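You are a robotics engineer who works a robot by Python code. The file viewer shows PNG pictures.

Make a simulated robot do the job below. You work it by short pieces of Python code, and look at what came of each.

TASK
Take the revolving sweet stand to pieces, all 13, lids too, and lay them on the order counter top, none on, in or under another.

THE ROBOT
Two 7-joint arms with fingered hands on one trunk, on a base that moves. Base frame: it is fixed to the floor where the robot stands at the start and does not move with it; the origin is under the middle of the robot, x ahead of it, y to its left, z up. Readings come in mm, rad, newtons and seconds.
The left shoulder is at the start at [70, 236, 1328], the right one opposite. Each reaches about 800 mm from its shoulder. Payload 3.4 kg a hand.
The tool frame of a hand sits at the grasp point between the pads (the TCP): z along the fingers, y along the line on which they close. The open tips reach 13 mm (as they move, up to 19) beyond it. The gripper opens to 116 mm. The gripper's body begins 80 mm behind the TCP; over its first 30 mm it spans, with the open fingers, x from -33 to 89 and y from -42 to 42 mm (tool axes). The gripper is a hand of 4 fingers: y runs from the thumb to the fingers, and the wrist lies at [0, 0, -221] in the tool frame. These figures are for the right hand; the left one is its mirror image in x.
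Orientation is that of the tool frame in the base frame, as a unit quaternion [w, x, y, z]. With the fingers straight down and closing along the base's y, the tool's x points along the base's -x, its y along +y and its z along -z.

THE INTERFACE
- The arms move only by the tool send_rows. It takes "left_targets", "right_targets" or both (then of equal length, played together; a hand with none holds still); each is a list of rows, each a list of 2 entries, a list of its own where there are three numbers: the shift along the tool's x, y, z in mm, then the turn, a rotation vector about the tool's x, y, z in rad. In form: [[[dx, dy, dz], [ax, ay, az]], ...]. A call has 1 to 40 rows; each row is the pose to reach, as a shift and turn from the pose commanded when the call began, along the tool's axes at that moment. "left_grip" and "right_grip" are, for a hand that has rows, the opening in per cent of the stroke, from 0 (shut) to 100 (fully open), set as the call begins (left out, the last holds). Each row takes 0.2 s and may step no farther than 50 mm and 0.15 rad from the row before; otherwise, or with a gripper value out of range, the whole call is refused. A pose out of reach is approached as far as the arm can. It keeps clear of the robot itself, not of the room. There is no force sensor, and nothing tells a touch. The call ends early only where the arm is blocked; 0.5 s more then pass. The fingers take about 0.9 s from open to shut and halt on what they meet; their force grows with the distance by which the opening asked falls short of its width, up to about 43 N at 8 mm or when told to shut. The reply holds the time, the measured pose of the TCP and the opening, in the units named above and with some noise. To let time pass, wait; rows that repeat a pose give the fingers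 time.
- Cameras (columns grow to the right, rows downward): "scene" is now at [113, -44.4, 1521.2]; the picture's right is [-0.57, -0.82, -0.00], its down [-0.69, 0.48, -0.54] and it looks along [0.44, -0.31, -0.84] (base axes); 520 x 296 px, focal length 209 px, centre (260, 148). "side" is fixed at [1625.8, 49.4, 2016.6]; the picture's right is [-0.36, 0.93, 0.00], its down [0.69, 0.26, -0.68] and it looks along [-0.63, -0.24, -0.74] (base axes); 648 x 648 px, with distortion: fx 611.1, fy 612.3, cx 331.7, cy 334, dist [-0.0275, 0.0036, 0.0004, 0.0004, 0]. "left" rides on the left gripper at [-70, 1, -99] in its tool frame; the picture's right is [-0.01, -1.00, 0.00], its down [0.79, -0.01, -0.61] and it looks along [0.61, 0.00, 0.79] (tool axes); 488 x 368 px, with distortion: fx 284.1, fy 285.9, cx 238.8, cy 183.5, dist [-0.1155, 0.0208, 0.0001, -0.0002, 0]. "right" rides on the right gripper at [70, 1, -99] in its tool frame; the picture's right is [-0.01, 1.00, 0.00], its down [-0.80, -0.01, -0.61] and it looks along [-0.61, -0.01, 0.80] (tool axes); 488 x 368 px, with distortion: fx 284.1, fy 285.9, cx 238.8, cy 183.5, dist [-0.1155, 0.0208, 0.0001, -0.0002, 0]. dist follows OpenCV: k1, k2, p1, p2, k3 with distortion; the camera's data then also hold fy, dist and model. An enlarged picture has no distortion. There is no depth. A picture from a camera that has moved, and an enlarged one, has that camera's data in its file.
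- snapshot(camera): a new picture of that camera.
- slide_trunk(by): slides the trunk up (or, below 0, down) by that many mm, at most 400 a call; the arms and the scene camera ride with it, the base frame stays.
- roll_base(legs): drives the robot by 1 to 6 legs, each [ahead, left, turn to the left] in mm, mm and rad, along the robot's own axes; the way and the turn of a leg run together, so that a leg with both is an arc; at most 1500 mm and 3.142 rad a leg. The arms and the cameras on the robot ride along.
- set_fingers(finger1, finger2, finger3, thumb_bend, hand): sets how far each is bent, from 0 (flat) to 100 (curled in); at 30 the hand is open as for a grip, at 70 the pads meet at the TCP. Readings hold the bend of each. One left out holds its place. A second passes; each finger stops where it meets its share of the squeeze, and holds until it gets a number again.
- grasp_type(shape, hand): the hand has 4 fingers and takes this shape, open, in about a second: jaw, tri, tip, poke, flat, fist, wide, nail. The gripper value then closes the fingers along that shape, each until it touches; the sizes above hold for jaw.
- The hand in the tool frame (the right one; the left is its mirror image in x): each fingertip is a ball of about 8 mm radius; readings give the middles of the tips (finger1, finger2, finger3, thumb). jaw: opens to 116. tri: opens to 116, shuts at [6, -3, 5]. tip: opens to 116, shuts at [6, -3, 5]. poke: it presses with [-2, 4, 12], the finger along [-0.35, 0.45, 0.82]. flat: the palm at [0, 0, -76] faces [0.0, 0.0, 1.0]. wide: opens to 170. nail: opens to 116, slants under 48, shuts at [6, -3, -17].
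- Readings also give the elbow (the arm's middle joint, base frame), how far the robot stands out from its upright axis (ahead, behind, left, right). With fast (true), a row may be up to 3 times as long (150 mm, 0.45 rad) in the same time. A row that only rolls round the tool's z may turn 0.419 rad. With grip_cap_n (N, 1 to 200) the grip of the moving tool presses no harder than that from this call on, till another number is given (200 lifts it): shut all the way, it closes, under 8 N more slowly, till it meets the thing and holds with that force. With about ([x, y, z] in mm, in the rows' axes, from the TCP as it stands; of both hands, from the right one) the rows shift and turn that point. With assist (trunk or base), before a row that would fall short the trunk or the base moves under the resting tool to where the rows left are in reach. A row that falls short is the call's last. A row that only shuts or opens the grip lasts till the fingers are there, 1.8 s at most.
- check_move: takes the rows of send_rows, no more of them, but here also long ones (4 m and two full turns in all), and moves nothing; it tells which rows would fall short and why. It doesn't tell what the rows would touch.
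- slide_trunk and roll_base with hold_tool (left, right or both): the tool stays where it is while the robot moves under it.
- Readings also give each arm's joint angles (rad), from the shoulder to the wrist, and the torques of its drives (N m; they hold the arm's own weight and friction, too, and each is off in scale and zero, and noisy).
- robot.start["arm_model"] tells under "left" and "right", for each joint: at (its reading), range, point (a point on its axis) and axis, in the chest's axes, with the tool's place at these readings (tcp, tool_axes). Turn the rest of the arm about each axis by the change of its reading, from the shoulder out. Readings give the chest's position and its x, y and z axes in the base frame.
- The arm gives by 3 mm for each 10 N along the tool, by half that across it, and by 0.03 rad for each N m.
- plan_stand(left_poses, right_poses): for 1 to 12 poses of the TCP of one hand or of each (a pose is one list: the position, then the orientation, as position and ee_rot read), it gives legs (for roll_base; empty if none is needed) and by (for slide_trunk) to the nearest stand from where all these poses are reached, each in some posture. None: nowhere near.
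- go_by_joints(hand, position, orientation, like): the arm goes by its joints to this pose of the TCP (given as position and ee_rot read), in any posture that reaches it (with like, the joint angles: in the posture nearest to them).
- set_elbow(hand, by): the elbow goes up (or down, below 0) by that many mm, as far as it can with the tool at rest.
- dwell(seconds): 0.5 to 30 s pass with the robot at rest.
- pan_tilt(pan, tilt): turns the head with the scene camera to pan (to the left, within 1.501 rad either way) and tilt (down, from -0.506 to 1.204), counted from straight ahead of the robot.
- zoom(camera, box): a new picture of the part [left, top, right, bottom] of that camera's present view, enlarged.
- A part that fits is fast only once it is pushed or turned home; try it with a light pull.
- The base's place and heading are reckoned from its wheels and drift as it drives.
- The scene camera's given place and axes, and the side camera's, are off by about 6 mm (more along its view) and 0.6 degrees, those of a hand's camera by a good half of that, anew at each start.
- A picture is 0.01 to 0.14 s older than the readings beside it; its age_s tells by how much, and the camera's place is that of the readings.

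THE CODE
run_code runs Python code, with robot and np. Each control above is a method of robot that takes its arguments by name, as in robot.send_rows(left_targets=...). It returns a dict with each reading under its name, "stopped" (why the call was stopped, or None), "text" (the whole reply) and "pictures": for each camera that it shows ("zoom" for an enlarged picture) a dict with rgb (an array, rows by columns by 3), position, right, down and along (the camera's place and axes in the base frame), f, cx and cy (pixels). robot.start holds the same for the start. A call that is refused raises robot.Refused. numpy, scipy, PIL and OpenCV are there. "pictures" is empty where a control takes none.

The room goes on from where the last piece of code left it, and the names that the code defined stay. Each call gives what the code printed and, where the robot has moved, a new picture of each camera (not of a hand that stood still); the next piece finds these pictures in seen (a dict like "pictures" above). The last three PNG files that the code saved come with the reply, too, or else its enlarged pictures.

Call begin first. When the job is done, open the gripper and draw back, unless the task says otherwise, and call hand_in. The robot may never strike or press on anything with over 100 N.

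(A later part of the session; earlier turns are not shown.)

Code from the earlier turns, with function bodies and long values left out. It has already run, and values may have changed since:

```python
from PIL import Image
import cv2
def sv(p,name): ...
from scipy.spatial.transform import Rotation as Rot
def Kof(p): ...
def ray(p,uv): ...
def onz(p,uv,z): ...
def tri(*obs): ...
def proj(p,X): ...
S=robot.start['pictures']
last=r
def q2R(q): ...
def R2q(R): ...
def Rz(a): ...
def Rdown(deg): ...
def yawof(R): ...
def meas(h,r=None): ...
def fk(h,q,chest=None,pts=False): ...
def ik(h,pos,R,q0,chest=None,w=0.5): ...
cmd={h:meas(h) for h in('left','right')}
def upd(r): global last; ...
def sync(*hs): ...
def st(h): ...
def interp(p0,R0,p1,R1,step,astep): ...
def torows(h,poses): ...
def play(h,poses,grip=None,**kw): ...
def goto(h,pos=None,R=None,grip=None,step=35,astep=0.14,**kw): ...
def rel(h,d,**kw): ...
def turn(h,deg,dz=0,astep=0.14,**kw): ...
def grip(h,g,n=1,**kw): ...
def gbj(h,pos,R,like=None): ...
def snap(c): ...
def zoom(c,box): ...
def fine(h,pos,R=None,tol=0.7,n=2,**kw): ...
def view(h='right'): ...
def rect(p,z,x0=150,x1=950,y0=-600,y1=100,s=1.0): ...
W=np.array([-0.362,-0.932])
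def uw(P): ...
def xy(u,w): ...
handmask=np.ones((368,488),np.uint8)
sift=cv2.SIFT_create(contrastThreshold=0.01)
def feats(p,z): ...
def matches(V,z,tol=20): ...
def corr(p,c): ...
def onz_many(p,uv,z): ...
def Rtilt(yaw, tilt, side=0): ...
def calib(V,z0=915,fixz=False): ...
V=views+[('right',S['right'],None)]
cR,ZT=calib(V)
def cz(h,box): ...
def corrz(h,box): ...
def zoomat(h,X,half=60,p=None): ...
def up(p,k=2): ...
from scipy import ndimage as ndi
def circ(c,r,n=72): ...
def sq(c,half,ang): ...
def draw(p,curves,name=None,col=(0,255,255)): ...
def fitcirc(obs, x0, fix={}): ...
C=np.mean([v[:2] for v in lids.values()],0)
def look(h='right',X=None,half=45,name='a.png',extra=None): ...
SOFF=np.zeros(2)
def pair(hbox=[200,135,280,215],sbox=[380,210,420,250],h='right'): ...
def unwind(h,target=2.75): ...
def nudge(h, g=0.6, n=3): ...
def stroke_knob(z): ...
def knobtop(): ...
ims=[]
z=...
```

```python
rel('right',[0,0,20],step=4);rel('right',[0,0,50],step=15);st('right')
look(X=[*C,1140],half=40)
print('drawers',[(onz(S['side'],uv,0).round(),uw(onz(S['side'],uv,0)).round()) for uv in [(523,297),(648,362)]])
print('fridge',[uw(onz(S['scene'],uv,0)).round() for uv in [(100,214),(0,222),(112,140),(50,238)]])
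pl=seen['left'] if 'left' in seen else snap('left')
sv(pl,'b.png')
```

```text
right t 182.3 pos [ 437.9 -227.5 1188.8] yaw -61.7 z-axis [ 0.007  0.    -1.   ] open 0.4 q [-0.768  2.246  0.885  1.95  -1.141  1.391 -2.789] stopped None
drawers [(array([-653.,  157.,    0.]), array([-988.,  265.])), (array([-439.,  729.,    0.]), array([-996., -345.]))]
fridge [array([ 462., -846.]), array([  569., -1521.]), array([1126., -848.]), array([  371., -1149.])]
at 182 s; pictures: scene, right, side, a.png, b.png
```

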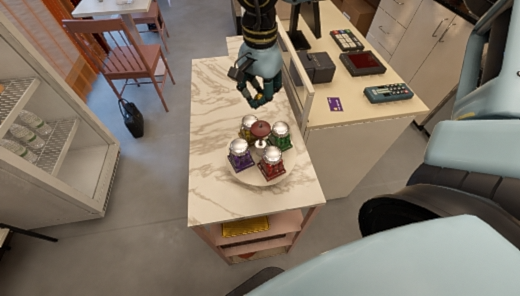

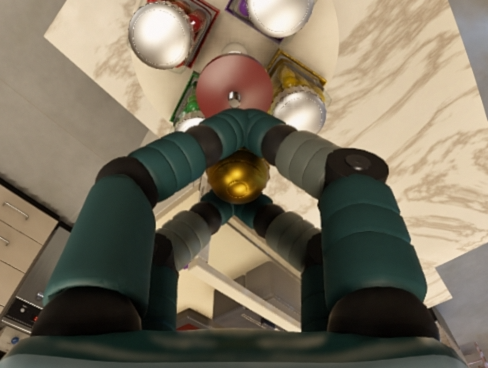

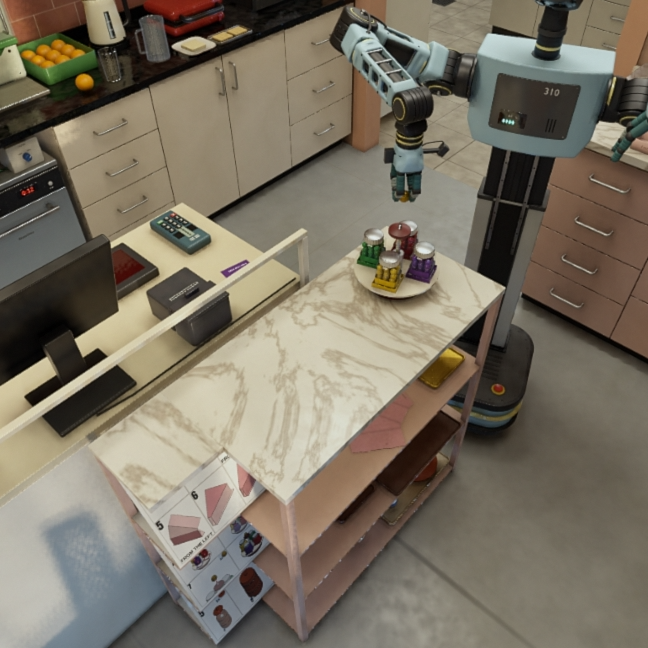

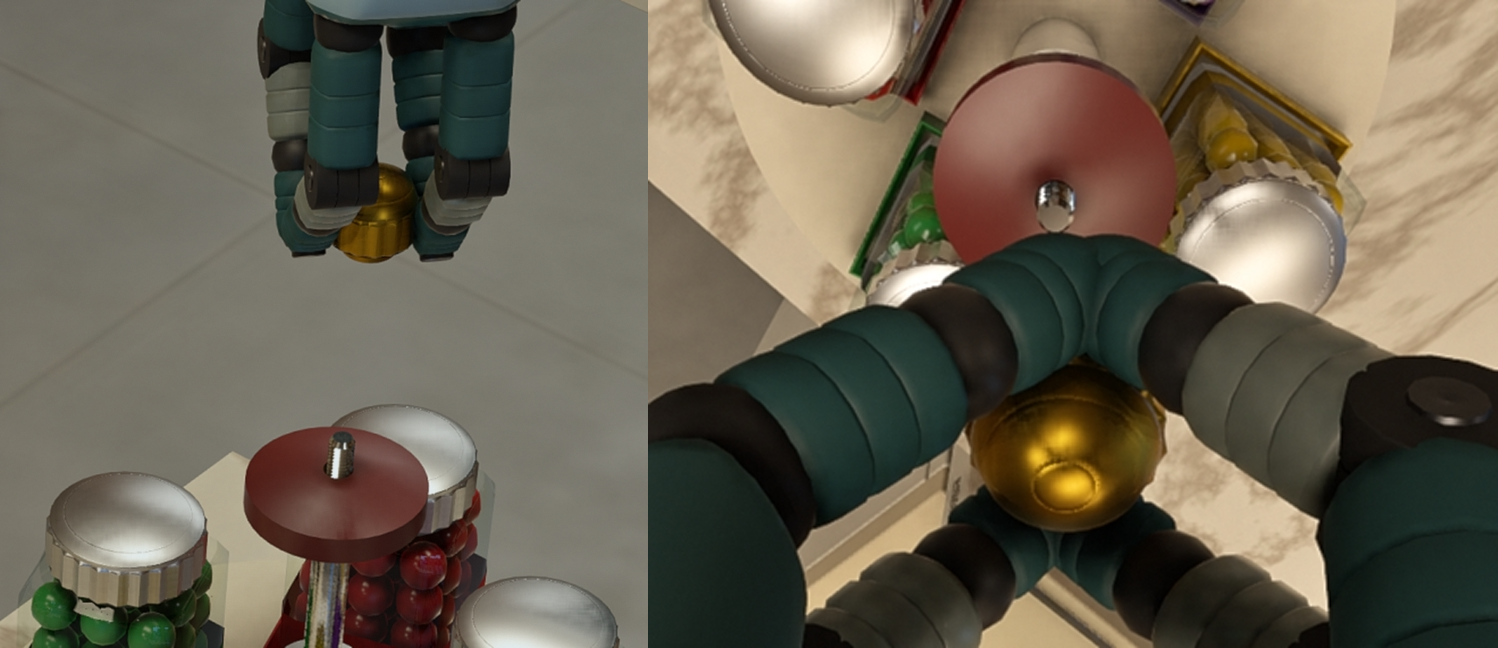

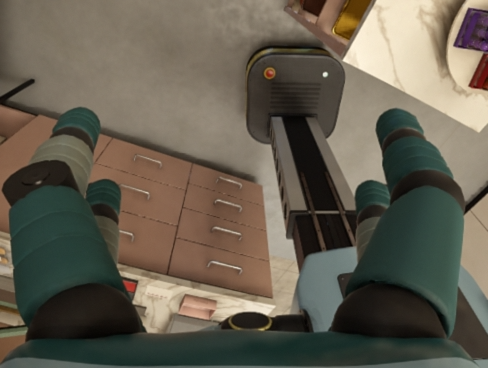

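```python
print('base',[onz(pl,uv,200).round() for uv in [(246,80),(345,80),(295,47),(295,146)]])
turn('right',-200,astep=0.2);goto('right',[400,-230,1230]);st('right')
tgt=xy(-350,-360);hd=np.arctan2(W[1],W[0]);print(tgt,hd)
upd(robot.pan_tilt(pan=0,tilt=1.0))
r=upd(robot.roll_base(legs=[[float(tgt[0]),float(tgt[1]),0],[0,0,float(hd)]]));print(r['stopped'],r['robot x, y, heading'],r['stands out']);sync()
```

```text
base [array([ 99., 219., 200.]), array([ 112., -234.,  200.]), array([246.,  13., 200.]), array([-238.,  -45.,  200.])]
right t 188.3 pos [ 400.1 -229.2 1227.4] yaw 98.3 z-axis [ 0.009 -0.002 -1.   ] open 0.4 q [-0.433  2.288  0.665  2.061 -0.96   1.365  0.67 ] stopped None
[168.12 509.22] -1.9412733225188847
None [170.3, 515.9, -1.944] [523.0, 263.0, 493.0, 508.0]
at 197 s; pictures: scene, right, left, side
```

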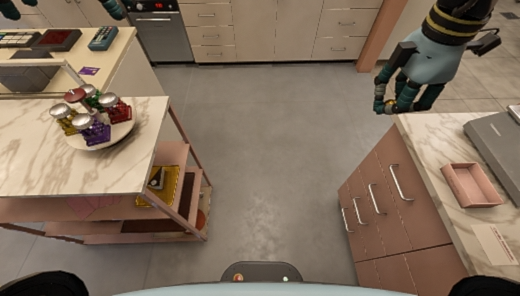

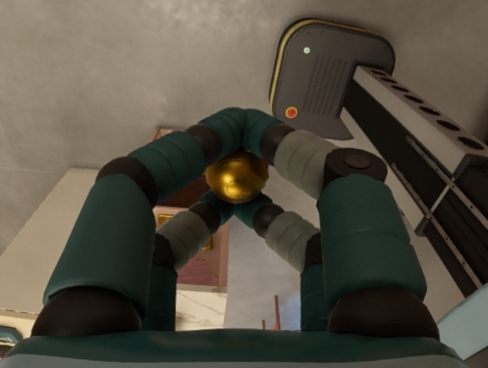

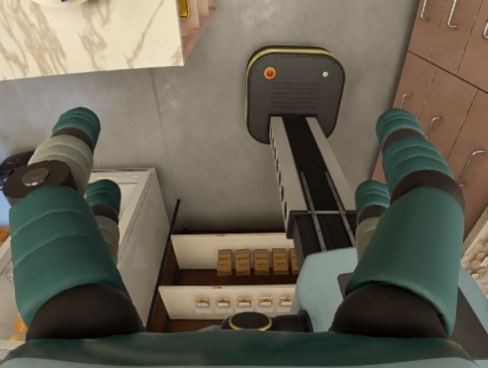

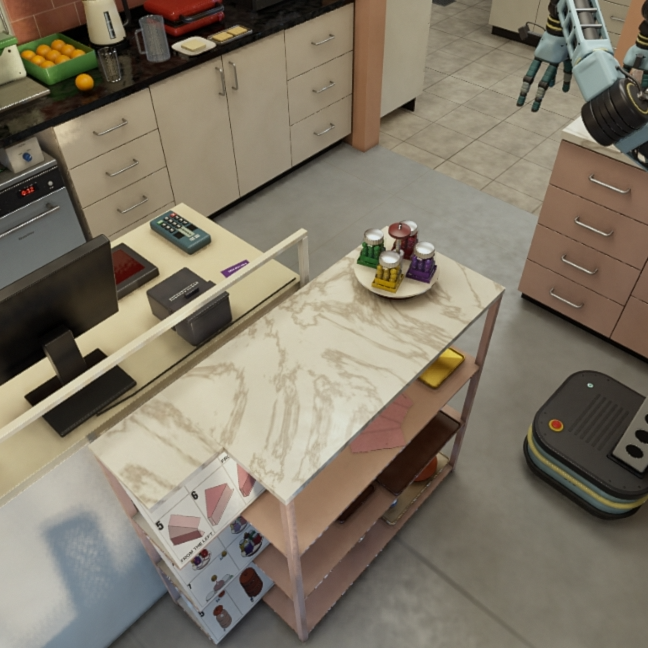

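```python
r=upd(robot.roll_base(legs=[[0,880,0]]));print(r['stopped'],r['robot x, y, heading'],uw(r['robot x, y, heading'][:2]),r['stands out']);sync()
upd(robot.pan_tilt(pan=-0.2,tilt=1.0))
```

```text
None [983.5, 182.7, -1.97] [ 528.251 -350.731] [523.0, 263.0, 493.0, 508.0]
at 204 s; pictures: scene, right, left, side
```

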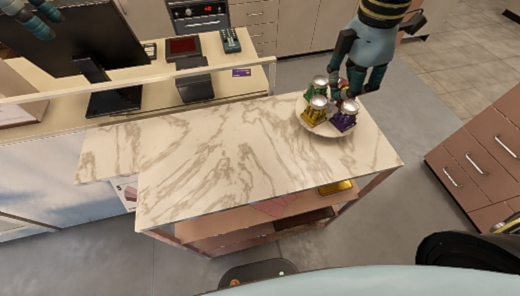

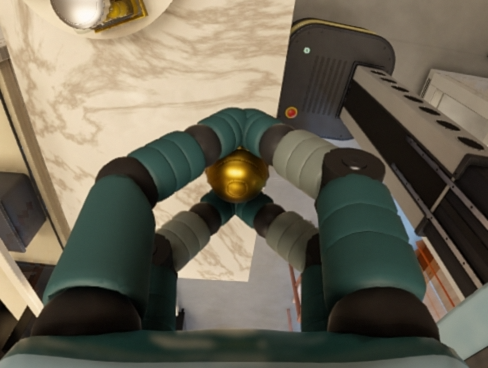

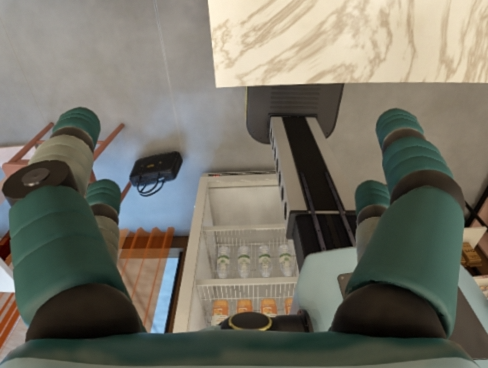

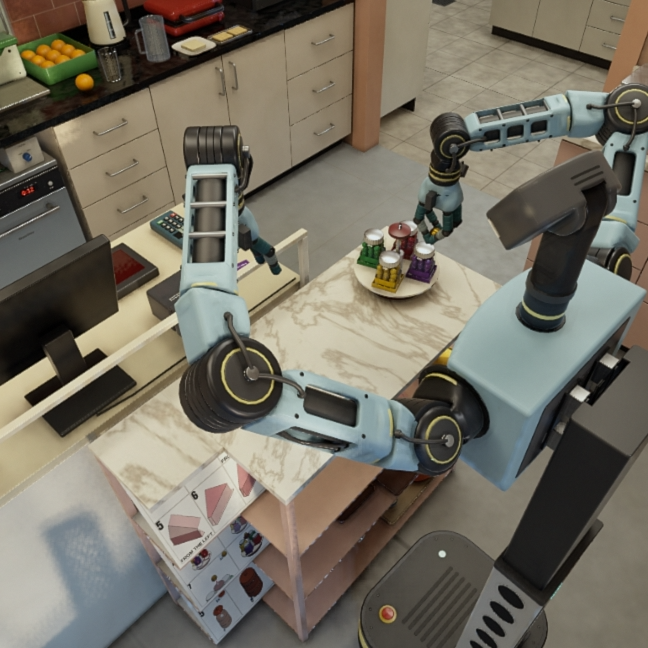

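```python
ZT=920.3
def feats2(p,z=None,mask=None,excl=[]):
    z=z or ZT
    im,mu,mv=rect(p,z,x0=100,x1=1300,y0=-750,y1=150);g=cv2.cvtColor(im,cv2.COLOR_RGB2GRAY)
    mk=np.ones(p['rgb'].shape[:2],np.uint8) if mask is None else mask
    m=cv2.remap(mk,mu,mv,cv2.INTER_NEAREST);m=cv2.erode(m,np.ones((9,9)))
    kp,de=sift.detectAndCompute(g,m*255);pt=np.array([k.pt for k in kp]);P=np.stack([1300-pt[:,1],150-pt[:,0]],-1)
    c=uw(P);ok=(c[:,0]>0)&(c[:,0]<820)&(c[:,1]>0)&(c[:,1]<405)
    return P[ok],de[ok]
MAP=[]
for h,p,_ in V:
    P,de=feats2(corr(p,cR),mask=handmask);k=np.hypot(*(P-C).T)>135;MAP.append((P[k],de[k]))
def localize(p,mask=handmask,tol=60):
    P,de=feats2(p,mask=mask);a=[];b=[]
    for Pm,dm in MAP:
        if len(Pm)<2: continue
        for m,n in cv2.BFMatcher().knnMatch(de,dm,k=2):
            if m.distance<0.75*n.distance and np.linalg.norm(P[m.queryIdx]-Pm[m.trainIdx])<tol: a.append(P[m.queryIdx]);b.append(Pm[m.trainIdx])
    a=np.array(a);b=np.array(b)
    M,inl=cv2.estimateAffinePartial2D(b,a,ransacReprojThreshold=3);inl=inl[:,0]>0;a=a[inl];b=b[inl]
    sc=np.hypot(M[0,0],M[1,0]);th=np.arctan2(M[1,0],M[0,0]);R2=Rz(th)[:2,:2];t=a.mean(0)-R2@b.mean(0)
    print('loc n',len(a),'scale %.4f'%sc,'rot %.2f'%np.degrees(th),'stand at',R2@C0+t,'shift',R2@C0+t-C0,'mean uw',uw(b.mean(0)))
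    return th,t
C0=C.copy()
th,t=localize(corr(snap('right'),cR))
b=np.array(last['robot x, y, heading']);print('true base',uw(Rz(-th)[:2,:2]@(b[:2]-t)),np.degrees(b[2]-th-hd))
```

```text
loc n 1446 scale 0.9988 rot 1.56 stand at [ 453.871 -218.005] shift [15.071 11.119] mean uw [340.047 181.325]
true base [ 533.348 -325.209] -3.201362726317671
at 204 s; pictures: none, as the robot has not moved
```

```python
r=upd(robot.roll_base(legs=[[0,-20,0.056],[33,0,0]]));print(r['stopped'],r['robot x, y, heading']);sync()
upd(robot.dwell(seconds=0.5))
th,t=localize(corr(snap('right'),cR))
def setT(th_,t_):
    global th,t,C,HD
    th,t=th_,t_;C=Rz(th)[:2,:2]@C0+t;HD=np.degrees(hd+th)
def P_(u,w,z=None):
    p=Rz(th)[:2,:2]@xy(u,w)+t; return p if z is None else np.r_[p,z]
def UW(p): return uw((np.array(p)[...,:2]-t)@Rz(th)[:2,:2])
setT(th,t)
b=np.array(last['robot x, y, heading']);print('true base',UW(b[:2]),np.degrees(b[2])-HD,'HD',HD,'C',C,UW(C))
st('right');print(UW(meas('right')[0]))
```

```text
None [954.7, 160.5, -1.918]
loc n 1539 scale 0.9987 rot 1.31 stand at [ 454.814 -217.66 ] shift [16.015 11.465] mean uw [329.411 192.27 ]
true base [ 510.809 -295.452] 0.02016444609925827 HD -109.91346955219115 C [ 454.814 -217.66 ] [169.67 230.27]
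right t 206.6 pos [ 603.3 -140.5 1227.4] yaw -11.4 z-axis [-0.009 -0.005 -1.   ] open 0.4 q [-0.431  2.288  0.665  2.063 -0.958  1.368  0.67 ] stopped None
[282.978 107.17 ]
at 207 s; pictures: scene, right, left, side
```

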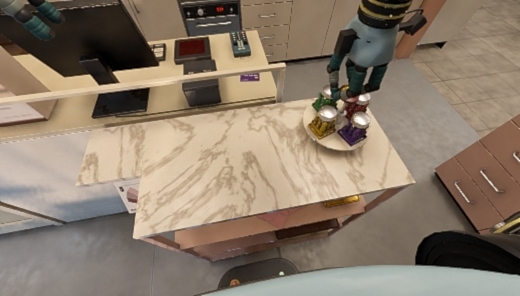

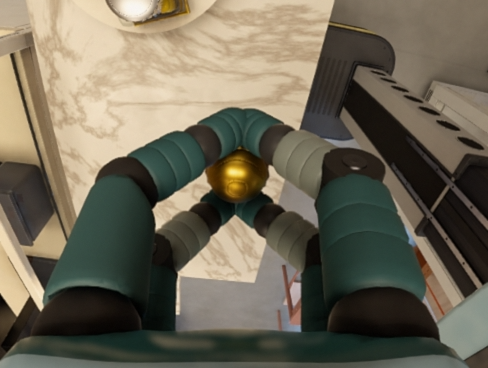

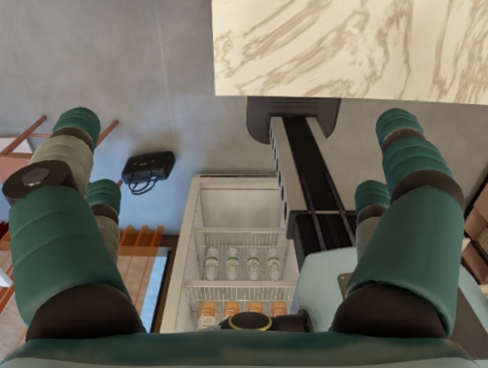

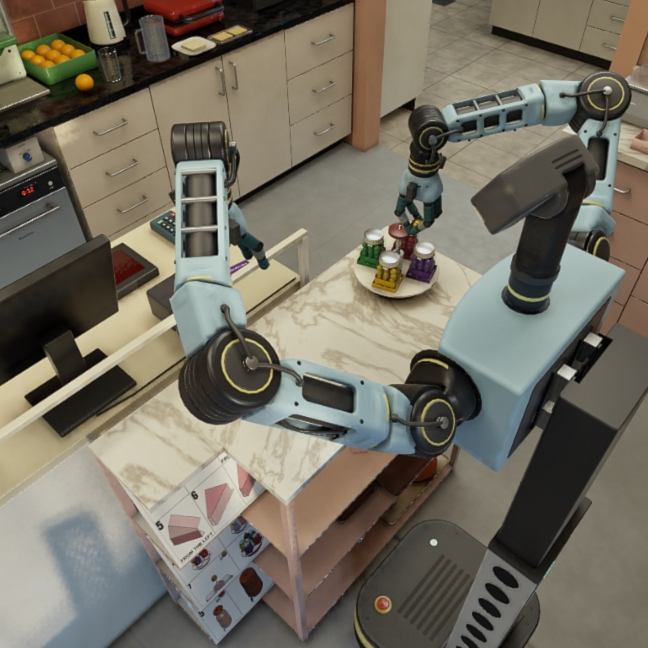

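```python
def Y(d=0): return Rdown(HD+d)
goto('left',P_(1000,20,1300));st('left')
r=upd(robot.set_elbow(hand='left',by=-150));print(last['left_elbow'],UW(last['left_elbow']))
r=upd(robot.slide_trunk(by=-60));sync();st('right');st('left')
goto('right',P_(365,150,1150));goto('right',P_(365,200,1130),Y(0));st('right')
def chk(h,pos,R=None):
    R=cmd[h][1] if R is None else R
    r=robot.check_move(**{h+'_targets':torows(h,[(np.array(pos,float),R)])});print(r['text'][:400])
for u,w in [(365,295),(455,295),(545,215),(545,295)]: chk('right',P_(u,w,935))
```

```text
STOP None err 109.99497226663675 0.002827154014109608
['t: 208.9', 'left hand out of reach, approached as far as the arm can: row 5 (row 5: joint 1, 6 at its end (1 is at the shoulder); short by 6.0 mm and 0.0 rad)', "left joints allow a turn about the tool's z of: [1.92, -4.014]"]
left t 208.9 pos [1202.2 -314.  1331.6] yaw -109.7 z-axis [ 0.002  0.001 -1.   ] open 115.9 q [ 2.941  1.316 -2.374  1.836 -1.145  2.018 -1.08 ] stopped None
[1382.1, -110.1, 1411.2] [1004.738 -186.623]
right t 210.6 pos [ 602.6 -141.4 1169.2] yaw -11.4 z-axis [-0.009 -0.005 -1.   ] open 0.4 q [-0.429  2.29   0.663  2.058 -0.956  1.368  0.665] stopped None
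left t 210.6 pos [1202.2 -313.3 1270.8] yaw -109.7 z-axis [ 0.002  0.001 -1.   ] open 115.9 q [ 2.958  1.307 -2.391  1.834 -1.136  2.014 -1.084] stopped None
right t 215.8 pos [ 648.2 -256.4 1128. ] yaw -109.8 z-axis [ 0.002  0.004 -1.   ] open 0.4 q [-0.983  2.56   1.056  1.637 -1.089  1.395  2.457] stopped None
right hand would fall short: row 1 (row 1: joint 1, 2 at its end (1 is at the shoulder); short by 173.0 mm and 0.0 rad; another posture of the arm reaches the last pose; with assist the robot looks for a place from which the rows are in reach)
right fingertips at the last pose, as now bent (base frame): [[630.0, -329.0, 929.0], [613.0, -363.0, 931.0], [608.0, -361.0, 928.0], [625.0, -326.0, 931.0]
right hand would fall short: row 1 (row 1: joint 1, 2 at its end (1 is at the shoulder); short by 208.0 mm and 0.0 rad; another posture of the arm reaches the last pose; with assist the robot looks for a place from which the rows are in reach)
right fingertips at the last pose, as now bent (base frame): [[714.0, -360.0, 929.0], [698.0, -394.0, 931.0], [692.0, -392.0, 928.0], [709.0, -357.0, 931.0]
right hand would fall short: row 1 (row 1: joint 1, 2 at its end (1 is at the shoulder); short by 239.0 mm and 0.0 rad; another posture of the arm reaches the last pose; with assist the robot looks for a place from which the rows are in reach)
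right fingertips at the last pose, as now bent (base frame): [[826.0, -315.0, 929.0], [810.0, -349.0, 931.0], [804.0, -347.0, 928.0], [821.0, -312.0, 931.0]
right hand would fall short: row 1 (row 1: joint 1, 2 at its end (1 is at the shoulder); short by 259.0 mm and 0.0 rad; the last pose is in reach with the trunk moved by -100.0 mm; with assist the robot looks for a place from which the rows are in reach)
right fingertips at the last pose, as now bent (base frame): [[799.0, -390.0, 929.0], [782.0, -424.0, 931.0], [777.0, -422.0, 928.0], [794.0, -38
at 216 s; pictures: scene, right, left, side
```

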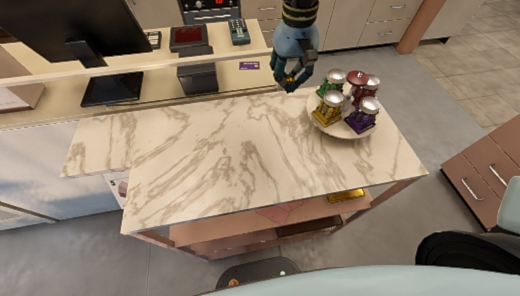

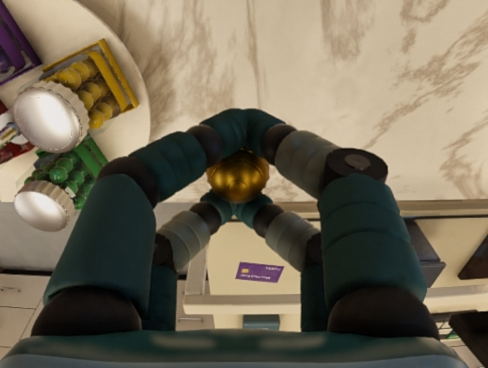

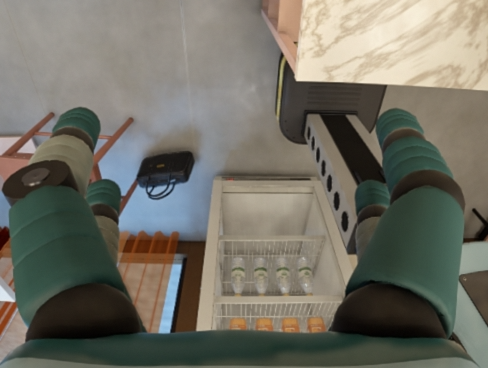

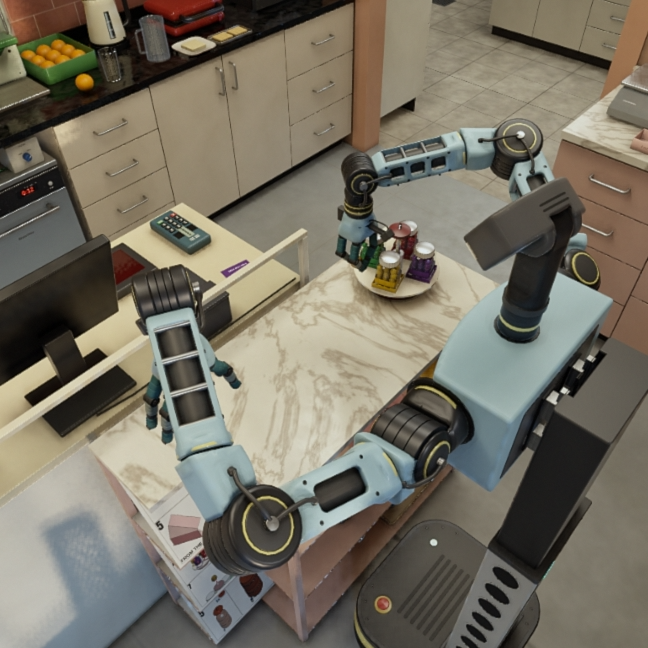

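```python
for u,w in [(365,135),(365,60),(455,135)]: chk('right',P_(u,w,935))
qB=[1.6,0.7,-1.6,1.4,-1.5,1.6,2.0]
for u,w,z in [(170,230,1150),(170,230,1050),(170,230,960),(365,295,935),(455,295,935),(545,215,935),(365,55,935),(545,55,935),(365,135,1250),(300,50,1250)]:
    q,e=ik('right',P_(u,w,z),Y(0),qB);print((u,w,z),q,round(e,1),'elbow',UW(fk('right',q,None,True)[2][3]),fk('right',q,None,True)[2][3][2])
```

```text
right hand would fall short: row 1 (row 1: joint 1, 2 at its end (1 is at the shoulder); short by 31.0 mm and 0.0 rad; another posture of the arm reaches the last pose; with assist the robot looks for a place from which the rows are in reach)
right fingertips at the last pose, as now bent (base frame): [[684.0, -178.0, 929.0], [667.0, -213.0, 931.0], [662.0, -211.0, 928.0], [679.0, -176.0, 931.0]]
every row is in reach
right fingertips at the last pose, as now bent (base frame): [[710.0, -108.0, 929.0], [693.0, -142.0, 931.0], [687.0, -140.0, 928.0], [704.0, -105.0, 931.0]]
right hand would fall short: row 1 (row 1: joint 1, 2 at its end (1 is at the shoulder); short by 153.0 mm and 0.0 rad; another posture of the arm reaches the last pose; with assist the robot looks for a place from which the rows are in reach)
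right fingertips at the last pose, as now bent (base frame): [[769.0, -209.0, 929.0], [752.0, -243.0, 931.0], [746.0, -241.0, 928.0], [763.0, -206.0, 931.0]
(170, 230, 1150) [ 1.769  0.985 -1.537  1.422 -1.488  1.783  2.021] 0.0 elbow [ 66.754 -49.249] 1305.3347235333408
(170, 230, 1050) [ 1.603  1.025 -1.61   1.487 -1.551  1.56   2.035] 0.0 elbow [ 59.793 -54.345] 1274.1735782264766
(170, 230, 960) [ 1.453  0.993 -1.677  1.438 -1.607  1.358  2.026] 0.0 elbow [ 65.23  -48.915] 1246.4674827327663
(365, 295, 935) [ 1.405  0.358 -1.669  0.988 -1.614  1.354  2.216] 0.0 elbow [209.779  40.981] 1222.9025982426217
(455, 295, 935) [ 1.398  0.078 -1.672  0.761 -1.607  1.366  2.269] 0.0 elbow [285.886  49.   ] 1219.173707817123
(545, 215, 935) [ 1.393  0.037 -1.688  1.089 -1.672  1.378  2.645] 0.0 elbow [297.032  48.14 ] 1217.51294939863
(365, 55, 935) [ 1.331  0.905 -1.723  2.213 -1.898  1.389  2.923] 0.0 elbow [ 81.024 -36.073] 1220.2492264857883
(545, 55, 935) [ 2.196 -0.281 -2.445  1.82  -0.825  0.567  2.952] 0.0 elbow [372.677   0.381] 1402.0327840455025
(365, 135, 1250) [ 1.986  0.71  -1.446  1.73  -1.178  1.896  2.68 ] 0.0 elbow [122.362 -15.472] 1364.1252394784685
(300, 50, 1250) [ 2.035  1.056 -1.376  2.096 -1.04   1.948  2.741] 0.0 elbow [ 54.647 -80.83 ] 1346.1474990297695
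at 216 s; pictures: scene, side
```

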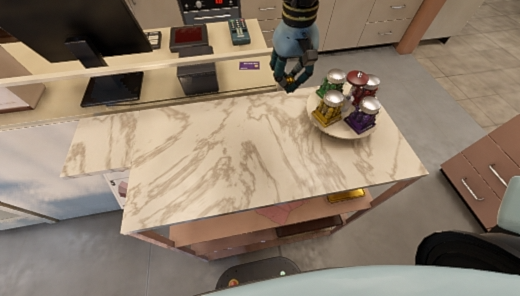

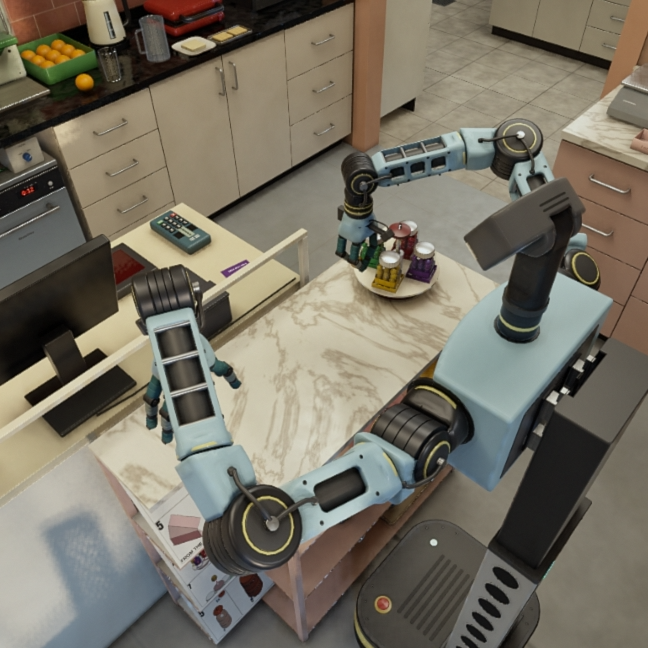

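```python
qA=np.array(last['right_joint angles'])
for u,w,z in [(365,150,1230),(300,50,1200),(200,0,1180),(150,-20,1170),(250,0,1200)]:
    a,ea=ik('right',P_(u,w,z),Y(30),qA);b,eb=ik('right',P_(u,w,z),Y(30),[2.0,1.2,-1.6,2,-1.2,1.7,2.2])
    path=np.array([fk('right',a+(b-a)*s)[0] for s in np.linspace(0,1,11)])
    print((u,w,z),a,round(ea),b,round(eb),'\n  uw',UW(path).min(0),UW(path).max(0),'z',path[:,2].min(),path[:,2].max())
```

```text
(365, 150, 1230) [-0.842  2.472  1.23   1.711 -1.002  1.635  2.012] 0 [ 2.037  0.706 -1.583  1.711 -1.171  1.801  2.1  ] 0 
  uw [ 91.892 111.924] [364.879 161.183] z 1195.0626929312716 1281.9826378091643
(300, 50, 1200) [-0.722  2.044  1.206  2.21  -1.035  1.677  2.121] 0 [ 2.067  1.125 -1.555  2.21  -1.113  1.805  2.192] 0 
  uw [209.903  42.239] [299.901  51.777] z 1192.8895310888179 1210.0870852544613
(200, 0, 1180) [ 0.48   2.177 -0.127  2.379 -0.904  1.456  1.63 ] 0 [ 2.068  1.593 -1.53   2.379 -1.169  1.938  1.913] 0 
  uw [182.609 -12.907] [200.797   0.004] z 1170.6344616901094 1181.1711499814596
(150, -20, 1170) [ 0.595  2.456 -0.43   2.384 -0.826  1.301  1.299] 0 [ 1.823  1.809 -1.305  2.384 -1.222  1.957  1.687] 0 
  uw [141.142 -38.711] [150.42  -19.989] z 1159.4353792041588 1170.520756087338
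(250, 0, 1200) [-0.684  1.748  1.276  2.377 -1.035  1.852  2.089] 0 [ 2.109  1.401 -1.504  2.377 -1.056  1.9    2.118] 0 
  uw [224.302  -5.624] [251.353   0.001] z 1195.0024511462047 1200.8275291599828
at 216 s; pictures: none, as the robot has not moved
```

```python
goto('right',P_(365,120,1200),Y(30));goto('right',P_(290,30,1200));st('right')
b,eb=ik('right',P_(290,30,1200),Y(30),[2.0,1.2,-1.6,2,-1.2,1.7,2.2]);print(b,eb)
gbj('right',P_(290,30,1200),Y(30),like=b)
```

```text
right t 218.9 pos [ 637.7  -68.9 1196.8] yaw -79.6 z-axis [ 0.006  0.001 -1.   ] open 0.4 q [-0.672  1.976  1.197  2.293 -1.012  1.696  2.145] stopped None
[ 2.082  1.194 -1.54   2.279 -1.086  1.821  2.2  ] 0.0003757675678832228
Traceback (most recent call last):
  File "code32", line 4, in <module>
    gbj('right',P_(290,30,1200),Y(30),like=b)
    ~~~^^^^^^^^^^^^^^^^^^^^^^^^^^^^^^^^^^^^^^
  File "code7", line 79, in gbj
    r=upd(robot.go_by_joints(**a));sync(h);st(h)
          ~~~~~~~~~~~~~~~~~~^^^^^
Refused: it found no way there; nothing moved
at 219 s; pictures: scene, right, side
```

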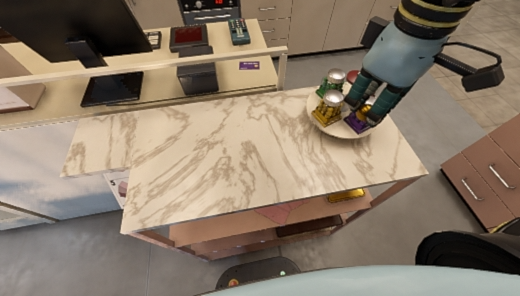

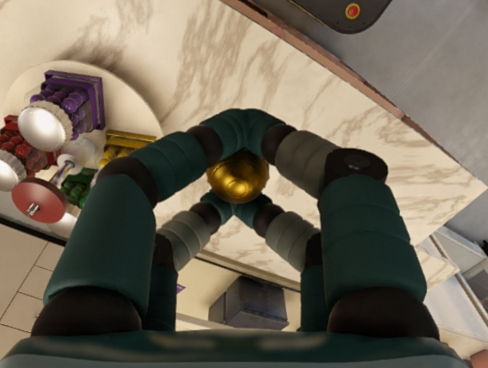

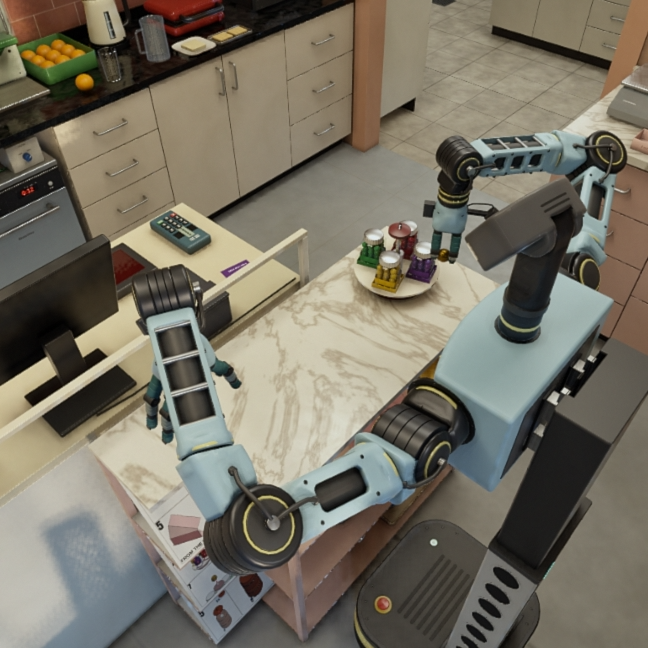

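```python
goto('right',P_(290,50,1220),Y(90));st('right')
for u,w,z,yw in [(290,50,1220,90),(330,100,1220,90),(365,150,1230,90),(250,100,1230,90)]:
    b,eb=ik('right',P_(u,w,z),Y(yw),[2.0,1.2,-1.6,2,-1.2,1.7,1.2]);print(b,eb)
    try:
        gbj('right',P_(u,w,z),Y(yw),like=b);break
    except robot.Refused as e: print(e)
```

```text
right t 221.1 pos [ 629.3  -87.5 1219.4] yaw -20.0 z-axis [-0.004  0.001 -1.   ] open 0.4 q [-0.728  2.03   1.281  2.175 -1.004  1.756  1.068] stopped None
[ 2.097  1.128 -1.526  2.162 -1.077  1.861  1.116] 0.0002543641089835225
it found no way there; nothing moved
[ 2.056  0.909 -1.561  1.961 -1.136  1.811  1.109] 0.0005421205409849981
it found no way there; nothing moved
[ 2.034  0.7   -1.578  1.702 -1.173  1.806  1.051] 0.0012872119864254592
it found no way there; nothing moved
[ 2.075  1.12  -1.556  1.951 -1.175  1.914  0.905] 0.0005929527527971509
it found no way there; nothing moved
at 221 s; pictures: scene, right, side
```

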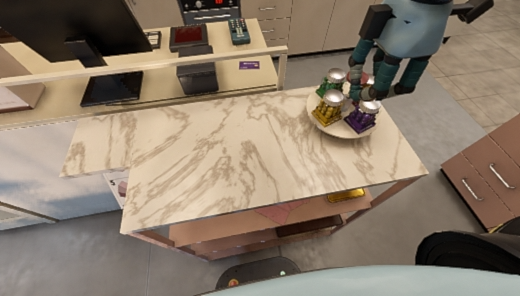

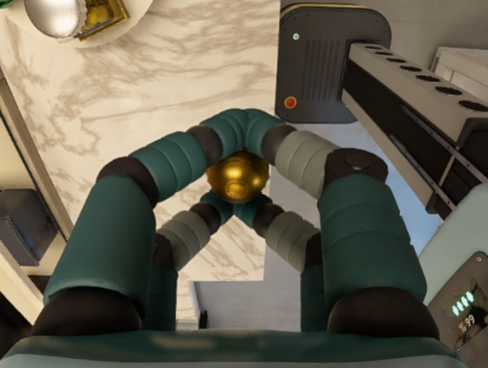

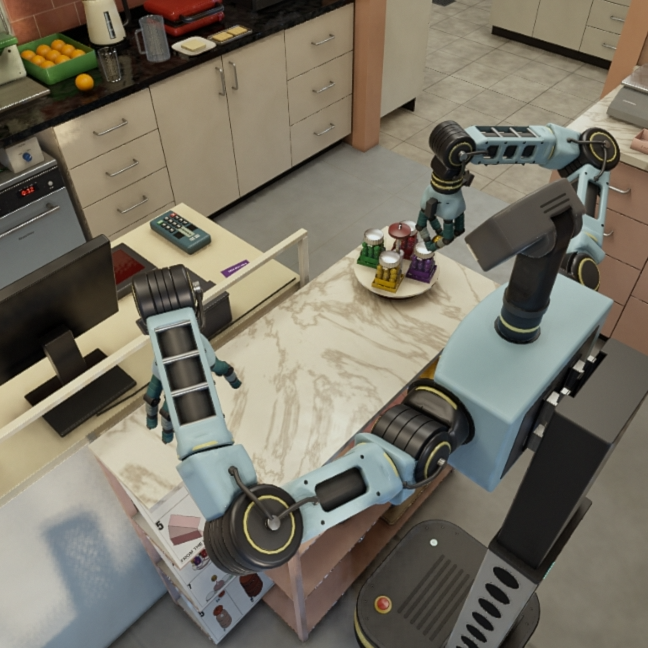

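```python
a=np.array(last['right_joint angles']);b,eb=ik('right',P_(290,50,1220),Y(90),[2.0,1.2,-1.6,2,-1.2,1.7,1.2])
for s in (0.2,0.4,0.6,0.8,1):
    q=a+(b-a)*s;p,R=fk('right',q);print(s,q,UW(p),p[2],R[:,2])
    try: gbj('right',p,R,like=q)
    except robot.Refused as e: print(e);break
```

```text
0.2 [-0.163  1.85   0.72   2.172 -1.019  1.777  1.078] [220.097  42.147] 1229.7549378539343 [ 0.021 -0.053 -0.998]
right t 222.7 pos [ 565.8  -58.5 1231.3] yaw -35.6 z-axis [ 0.024 -0.05  -0.998] open 0.4 q [-0.164  1.85   0.728  2.182 -1.012  1.78   1.087] stopped None
0.4 [ 0.402  1.669  0.158  2.17  -1.033  1.798  1.087] [198.953  35.601] 1221.2830498730186 [ 0.162 -0.12  -0.98 ]
right t 224.3 pos [ 548.9  -43.  1221. ] yaw -41.2 z-axis [ 0.161 -0.116 -0.98 ] open 0.4 q [ 0.478  1.651  0.093  2.187 -1.04   1.815  1.101] stopped None
0.6 [ 0.967  1.489 -0.403  2.167 -1.048  1.819  1.097] [229.544  42.281] 1215.9785850794121 [ 0.28  -0.13  -0.951]
right t 226.7 pos [ 574.5  -61.1 1216.4] yaw -35.7 z-axis [ 0.28  -0.129 -0.951] open 0.4 q [ 0.846  1.445 -0.251  2.178 -1.061  1.859  1.131] stopped None
0.8 [ 1.532  1.309 -0.965  2.165 -1.062  1.84   1.107] [272.934  47.442] 1217.2685253267343 [ 0.243 -0.066 -0.968]
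right t 228.3 pos [ 614.7  -81.7 1216.6] yaw -25.6 z-axis [ 0.242 -0.064 -0.968] open 0.4 q [ 1.485  1.314 -0.92   2.185 -1.068  1.84   1.115] stopped None
1 [ 2.097  1.128 -1.526  2.162 -1.077  1.861  1.116] [289.214  50.108] 1230.4672111038508 [ 0. -0. -1.]
right t 229.8 pos [ 628.7  -87.8 1230.5] yaw -20.0 z-axis [-0.    -0.002 -1.   ] open 0.4 q [ 2.037  1.122 -1.447  2.173 -1.08   1.887  1.147] stopped None
at 230 s; pictures: scene, right, side
```

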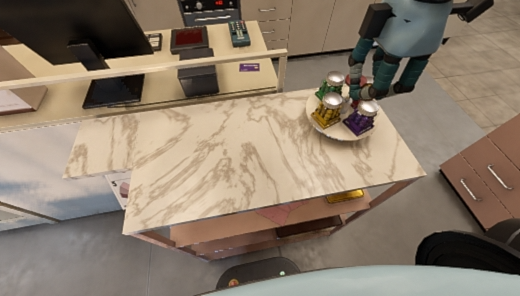

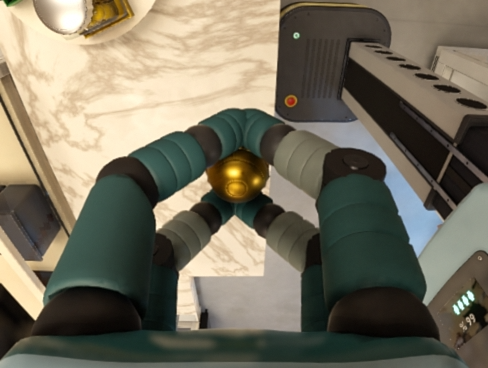

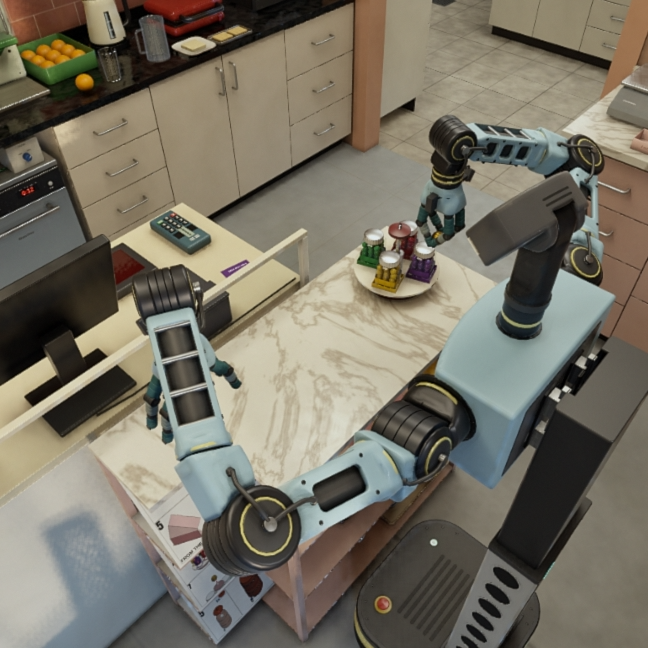

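```python
goto('right',P_(365,150,1150),Y(0));goto('right',P_(365,285,1080));goto('right',P_(365,285,955),step=25);nudge('right');st('right')
def sidepx(X):
    X=np.array(X,float);Xo=np.r_[(X[:2]-t)@Rz(th)[:2,:2],X[2]];return proj(S['side'],Xo)[0]+SOFF
SOFF=np.array([400.4,220.5])-proj(S['side'],[*C0,1118])[0];print(SOFF)
def look(h='right',X=None,half=40,name='a.png',hbox=[120,40,360,240]):
    X=meas(h)[0] if X is None else np.array(X,float)
    u,v=sidepx(X)
    a=zoom('side',[u-half,v-half,u+half,v+half])['rgb']
    b=zoom(h,hbox)['rgb'];b=cv2.resize(b,(int(b.shape[1]*648/b.shape[0]),648),interpolation=cv2.INTER_CUBIC)
    p=snap('scene');u,v=proj(p,X)[0];hh=half*0.75;u=np.clip(u,hh,520-hh);v=np.clip(v,hh,296-hh)
    c=zoom('scene',[u-hh,v-hh,u+hh,v+hh])['rgb'];n=c.shape[0];m=c.shape[1]//2;c=cv2.resize(c[:,m-n//2:m+n//2],(648,648),interpolation=cv2.INTER_CUBIC)
    Image.fromarray(np.hstack([a,b,c])).save(name)
look(half=25)
```

```text
right t 239.1 pos [ 620.2 -335.3  954.3] yaw -110.1 z-axis [ 0.004 -0.002 -1.   ] open 0.4 q [ 1.562  0.396 -1.894  1.122 -1.433  1.269  2.283] stopped None
[2.216 2.986]
at 239 s; pictures: scene, right, side
```

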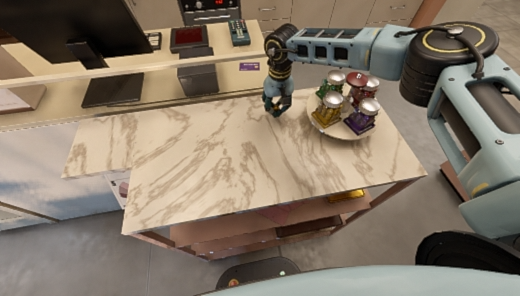

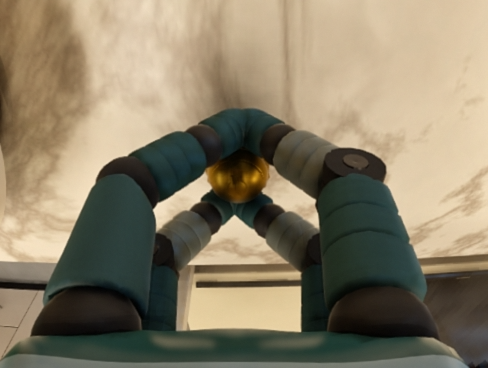

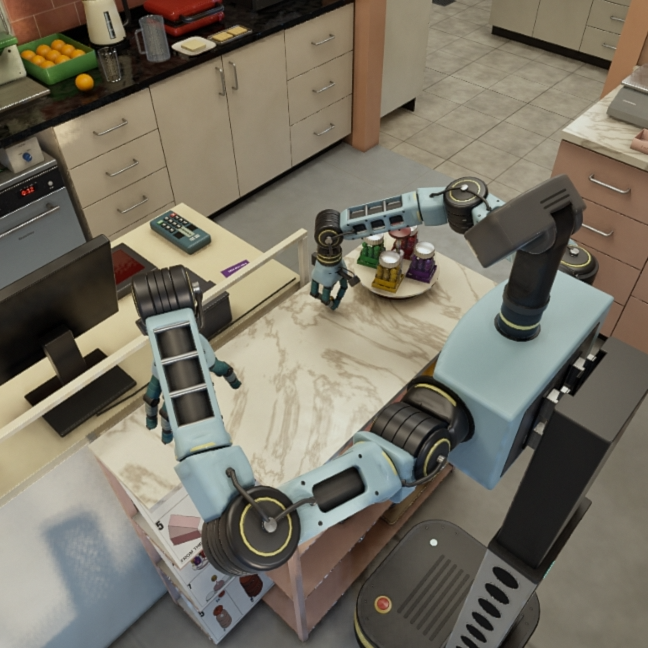

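```python
def look(h='right',X=None,half=40,name='a.png',hbox=[120,40,360,240]):
    X=meas(h)[0] if X is None else np.array(X,float)
    u,v=sidepx(X);N=580
    a=cv2.resize(zoom('side',[u-half,v-half,u+half,v+half])['rgb'],(N,N),interpolation=cv2.INTER_AREA)
    b=zoom(h,hbox)['rgb'];b=cv2.resize(b,(int(b.shape[1]*N/b.shape[0]),N),interpolation=cv2.INTER_CUBIC)
    p=snap('scene');u,v=proj(p,X)[0];hh=half*0.75;u=np.clip(u,hh,520-hh);v=np.clip(v,hh,296-hh)
    c=zoom('scene',[u-hh,v-hh,u+hh,v+hh])['rgb'];n=c.shape[0];m=c.shape[1]//2;c=cv2.resize(c[:,m-n//2:m+n//2],(N,N),interpolation=cv2.INTER_CUBIC)
    Image.fromarray(np.hstack([a,b,c])).save(name)
def jac(h):
    q=np.array(last[h+'_joint angles']);p,R=fk(h,q);J=np.zeros((6,7))
    for i in range(7):
        d=np.zeros(7);d[i]=1e-4;p2,R2=fk(h,q+d);J[:3,i]=(p2-p)/1e-4/1000;J[3:,i]=Rot.from_matrix(R2@R.T).as_rotvec()/1e-4
    return J
def tq(h): return np.array(last[h+'_joint torques'])
def fz(h,t0):
    j=jac(h)[2,:4];return -float(j@(tq(h)-t0)[:4]/(j@j))   # upward push of the world on the tool, rough
def descend(h,zmin,step=1.5,thr=4.0,verbose=True):
    rel(h,[0,0,-step]);t0=tq(h);e0=meas(h)[0][2]-cmd[h][0][2]
    while cmd[h][0][2]>zmin:
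        rel(h,[0,0,-step]);f=fz(h,t0);e=meas(h)[0][2]-cmd[h][0][2]
        if verbose: print('z %.1f meas %.1f f %.1f'%(cmd[h][0][2],meas(h)[0][2],f))
        if f>thr and e-e0>0.5: return True
    return False
goto('right',P_(365,285,948));print(descend('right',929))
look(half=22)
```

```text
z 945.0 meas 945.2 f -0.2
z 943.5 meas 942.9 f 0.3
z 942.0 meas 940.6 f 0.2
z 940.5 meas 940.7 f 0.0
z 939.0 meas 938.2 f 0.1
z 937.5 meas 939.0 f 0.4
z 936.0 meas 936.8 f 0.5
z 934.5 meas 934.5 f 0.4
z 933.0 meas 934.1 f 3.2
z 931.5 meas 934.1 f 5.4
True
at 246 s; pictures: scene, right, side, a.png
```

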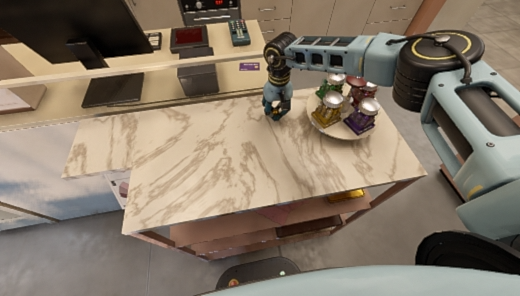

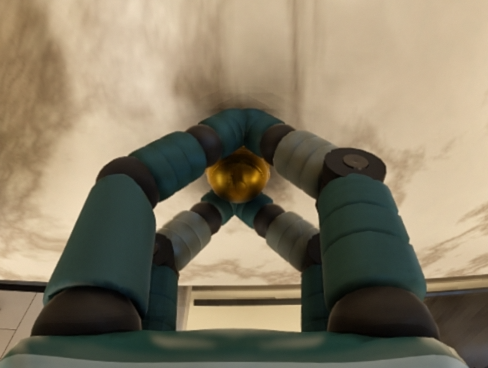

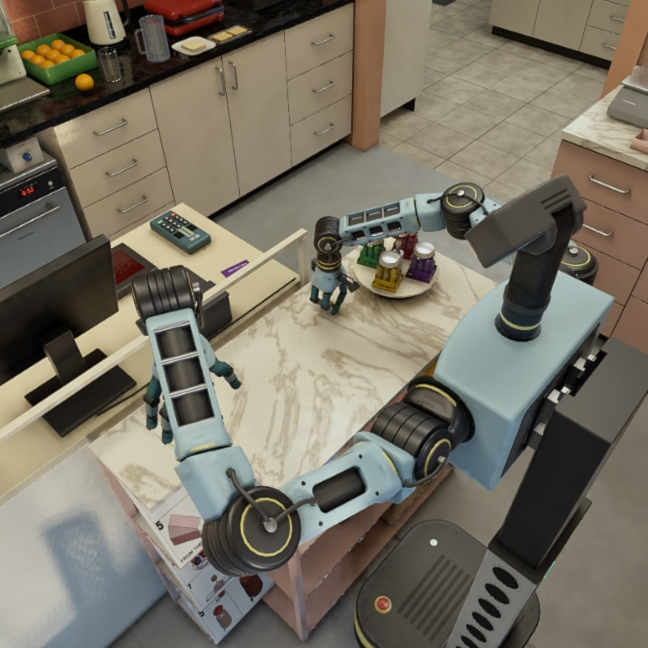

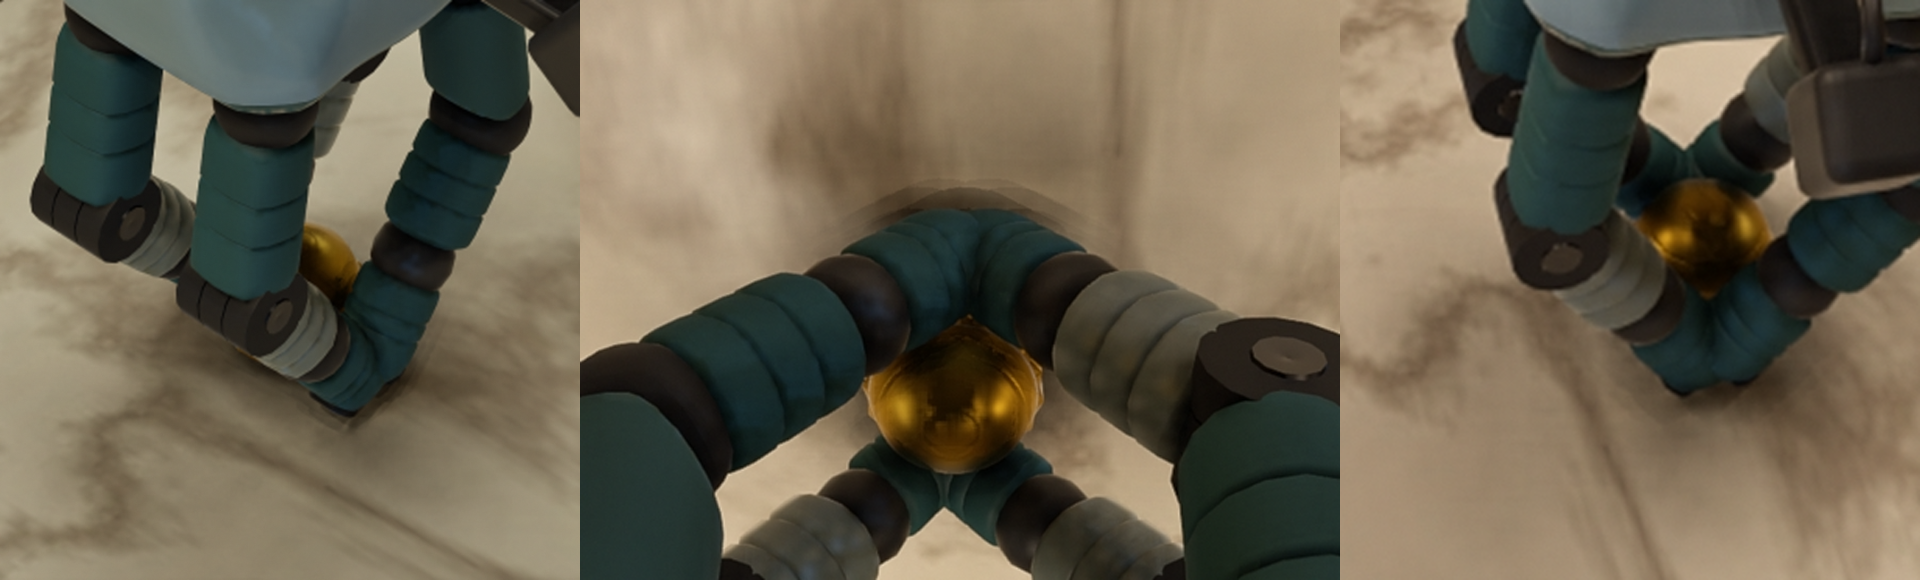

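```python
rel('right',[0,0,3.5])
for g in (6,12,20,30): grip('right',g,n=2)
rel('right',[0,0,40],step=10);look(X=P_(365,285,930),half=22)
rel('right',[0,0,150]);st('right')
```

```text
right t 254.2 pos [ 618.1 -336.  1126.2] yaw -110.1 z-axis [ 0.003 -0.    -1.   ] open 33.2 q [ 1.831  0.426 -1.765  1.141 -1.321  1.59   2.271] stopped None
at 254 s; pictures: scene, right, side, a.png
```

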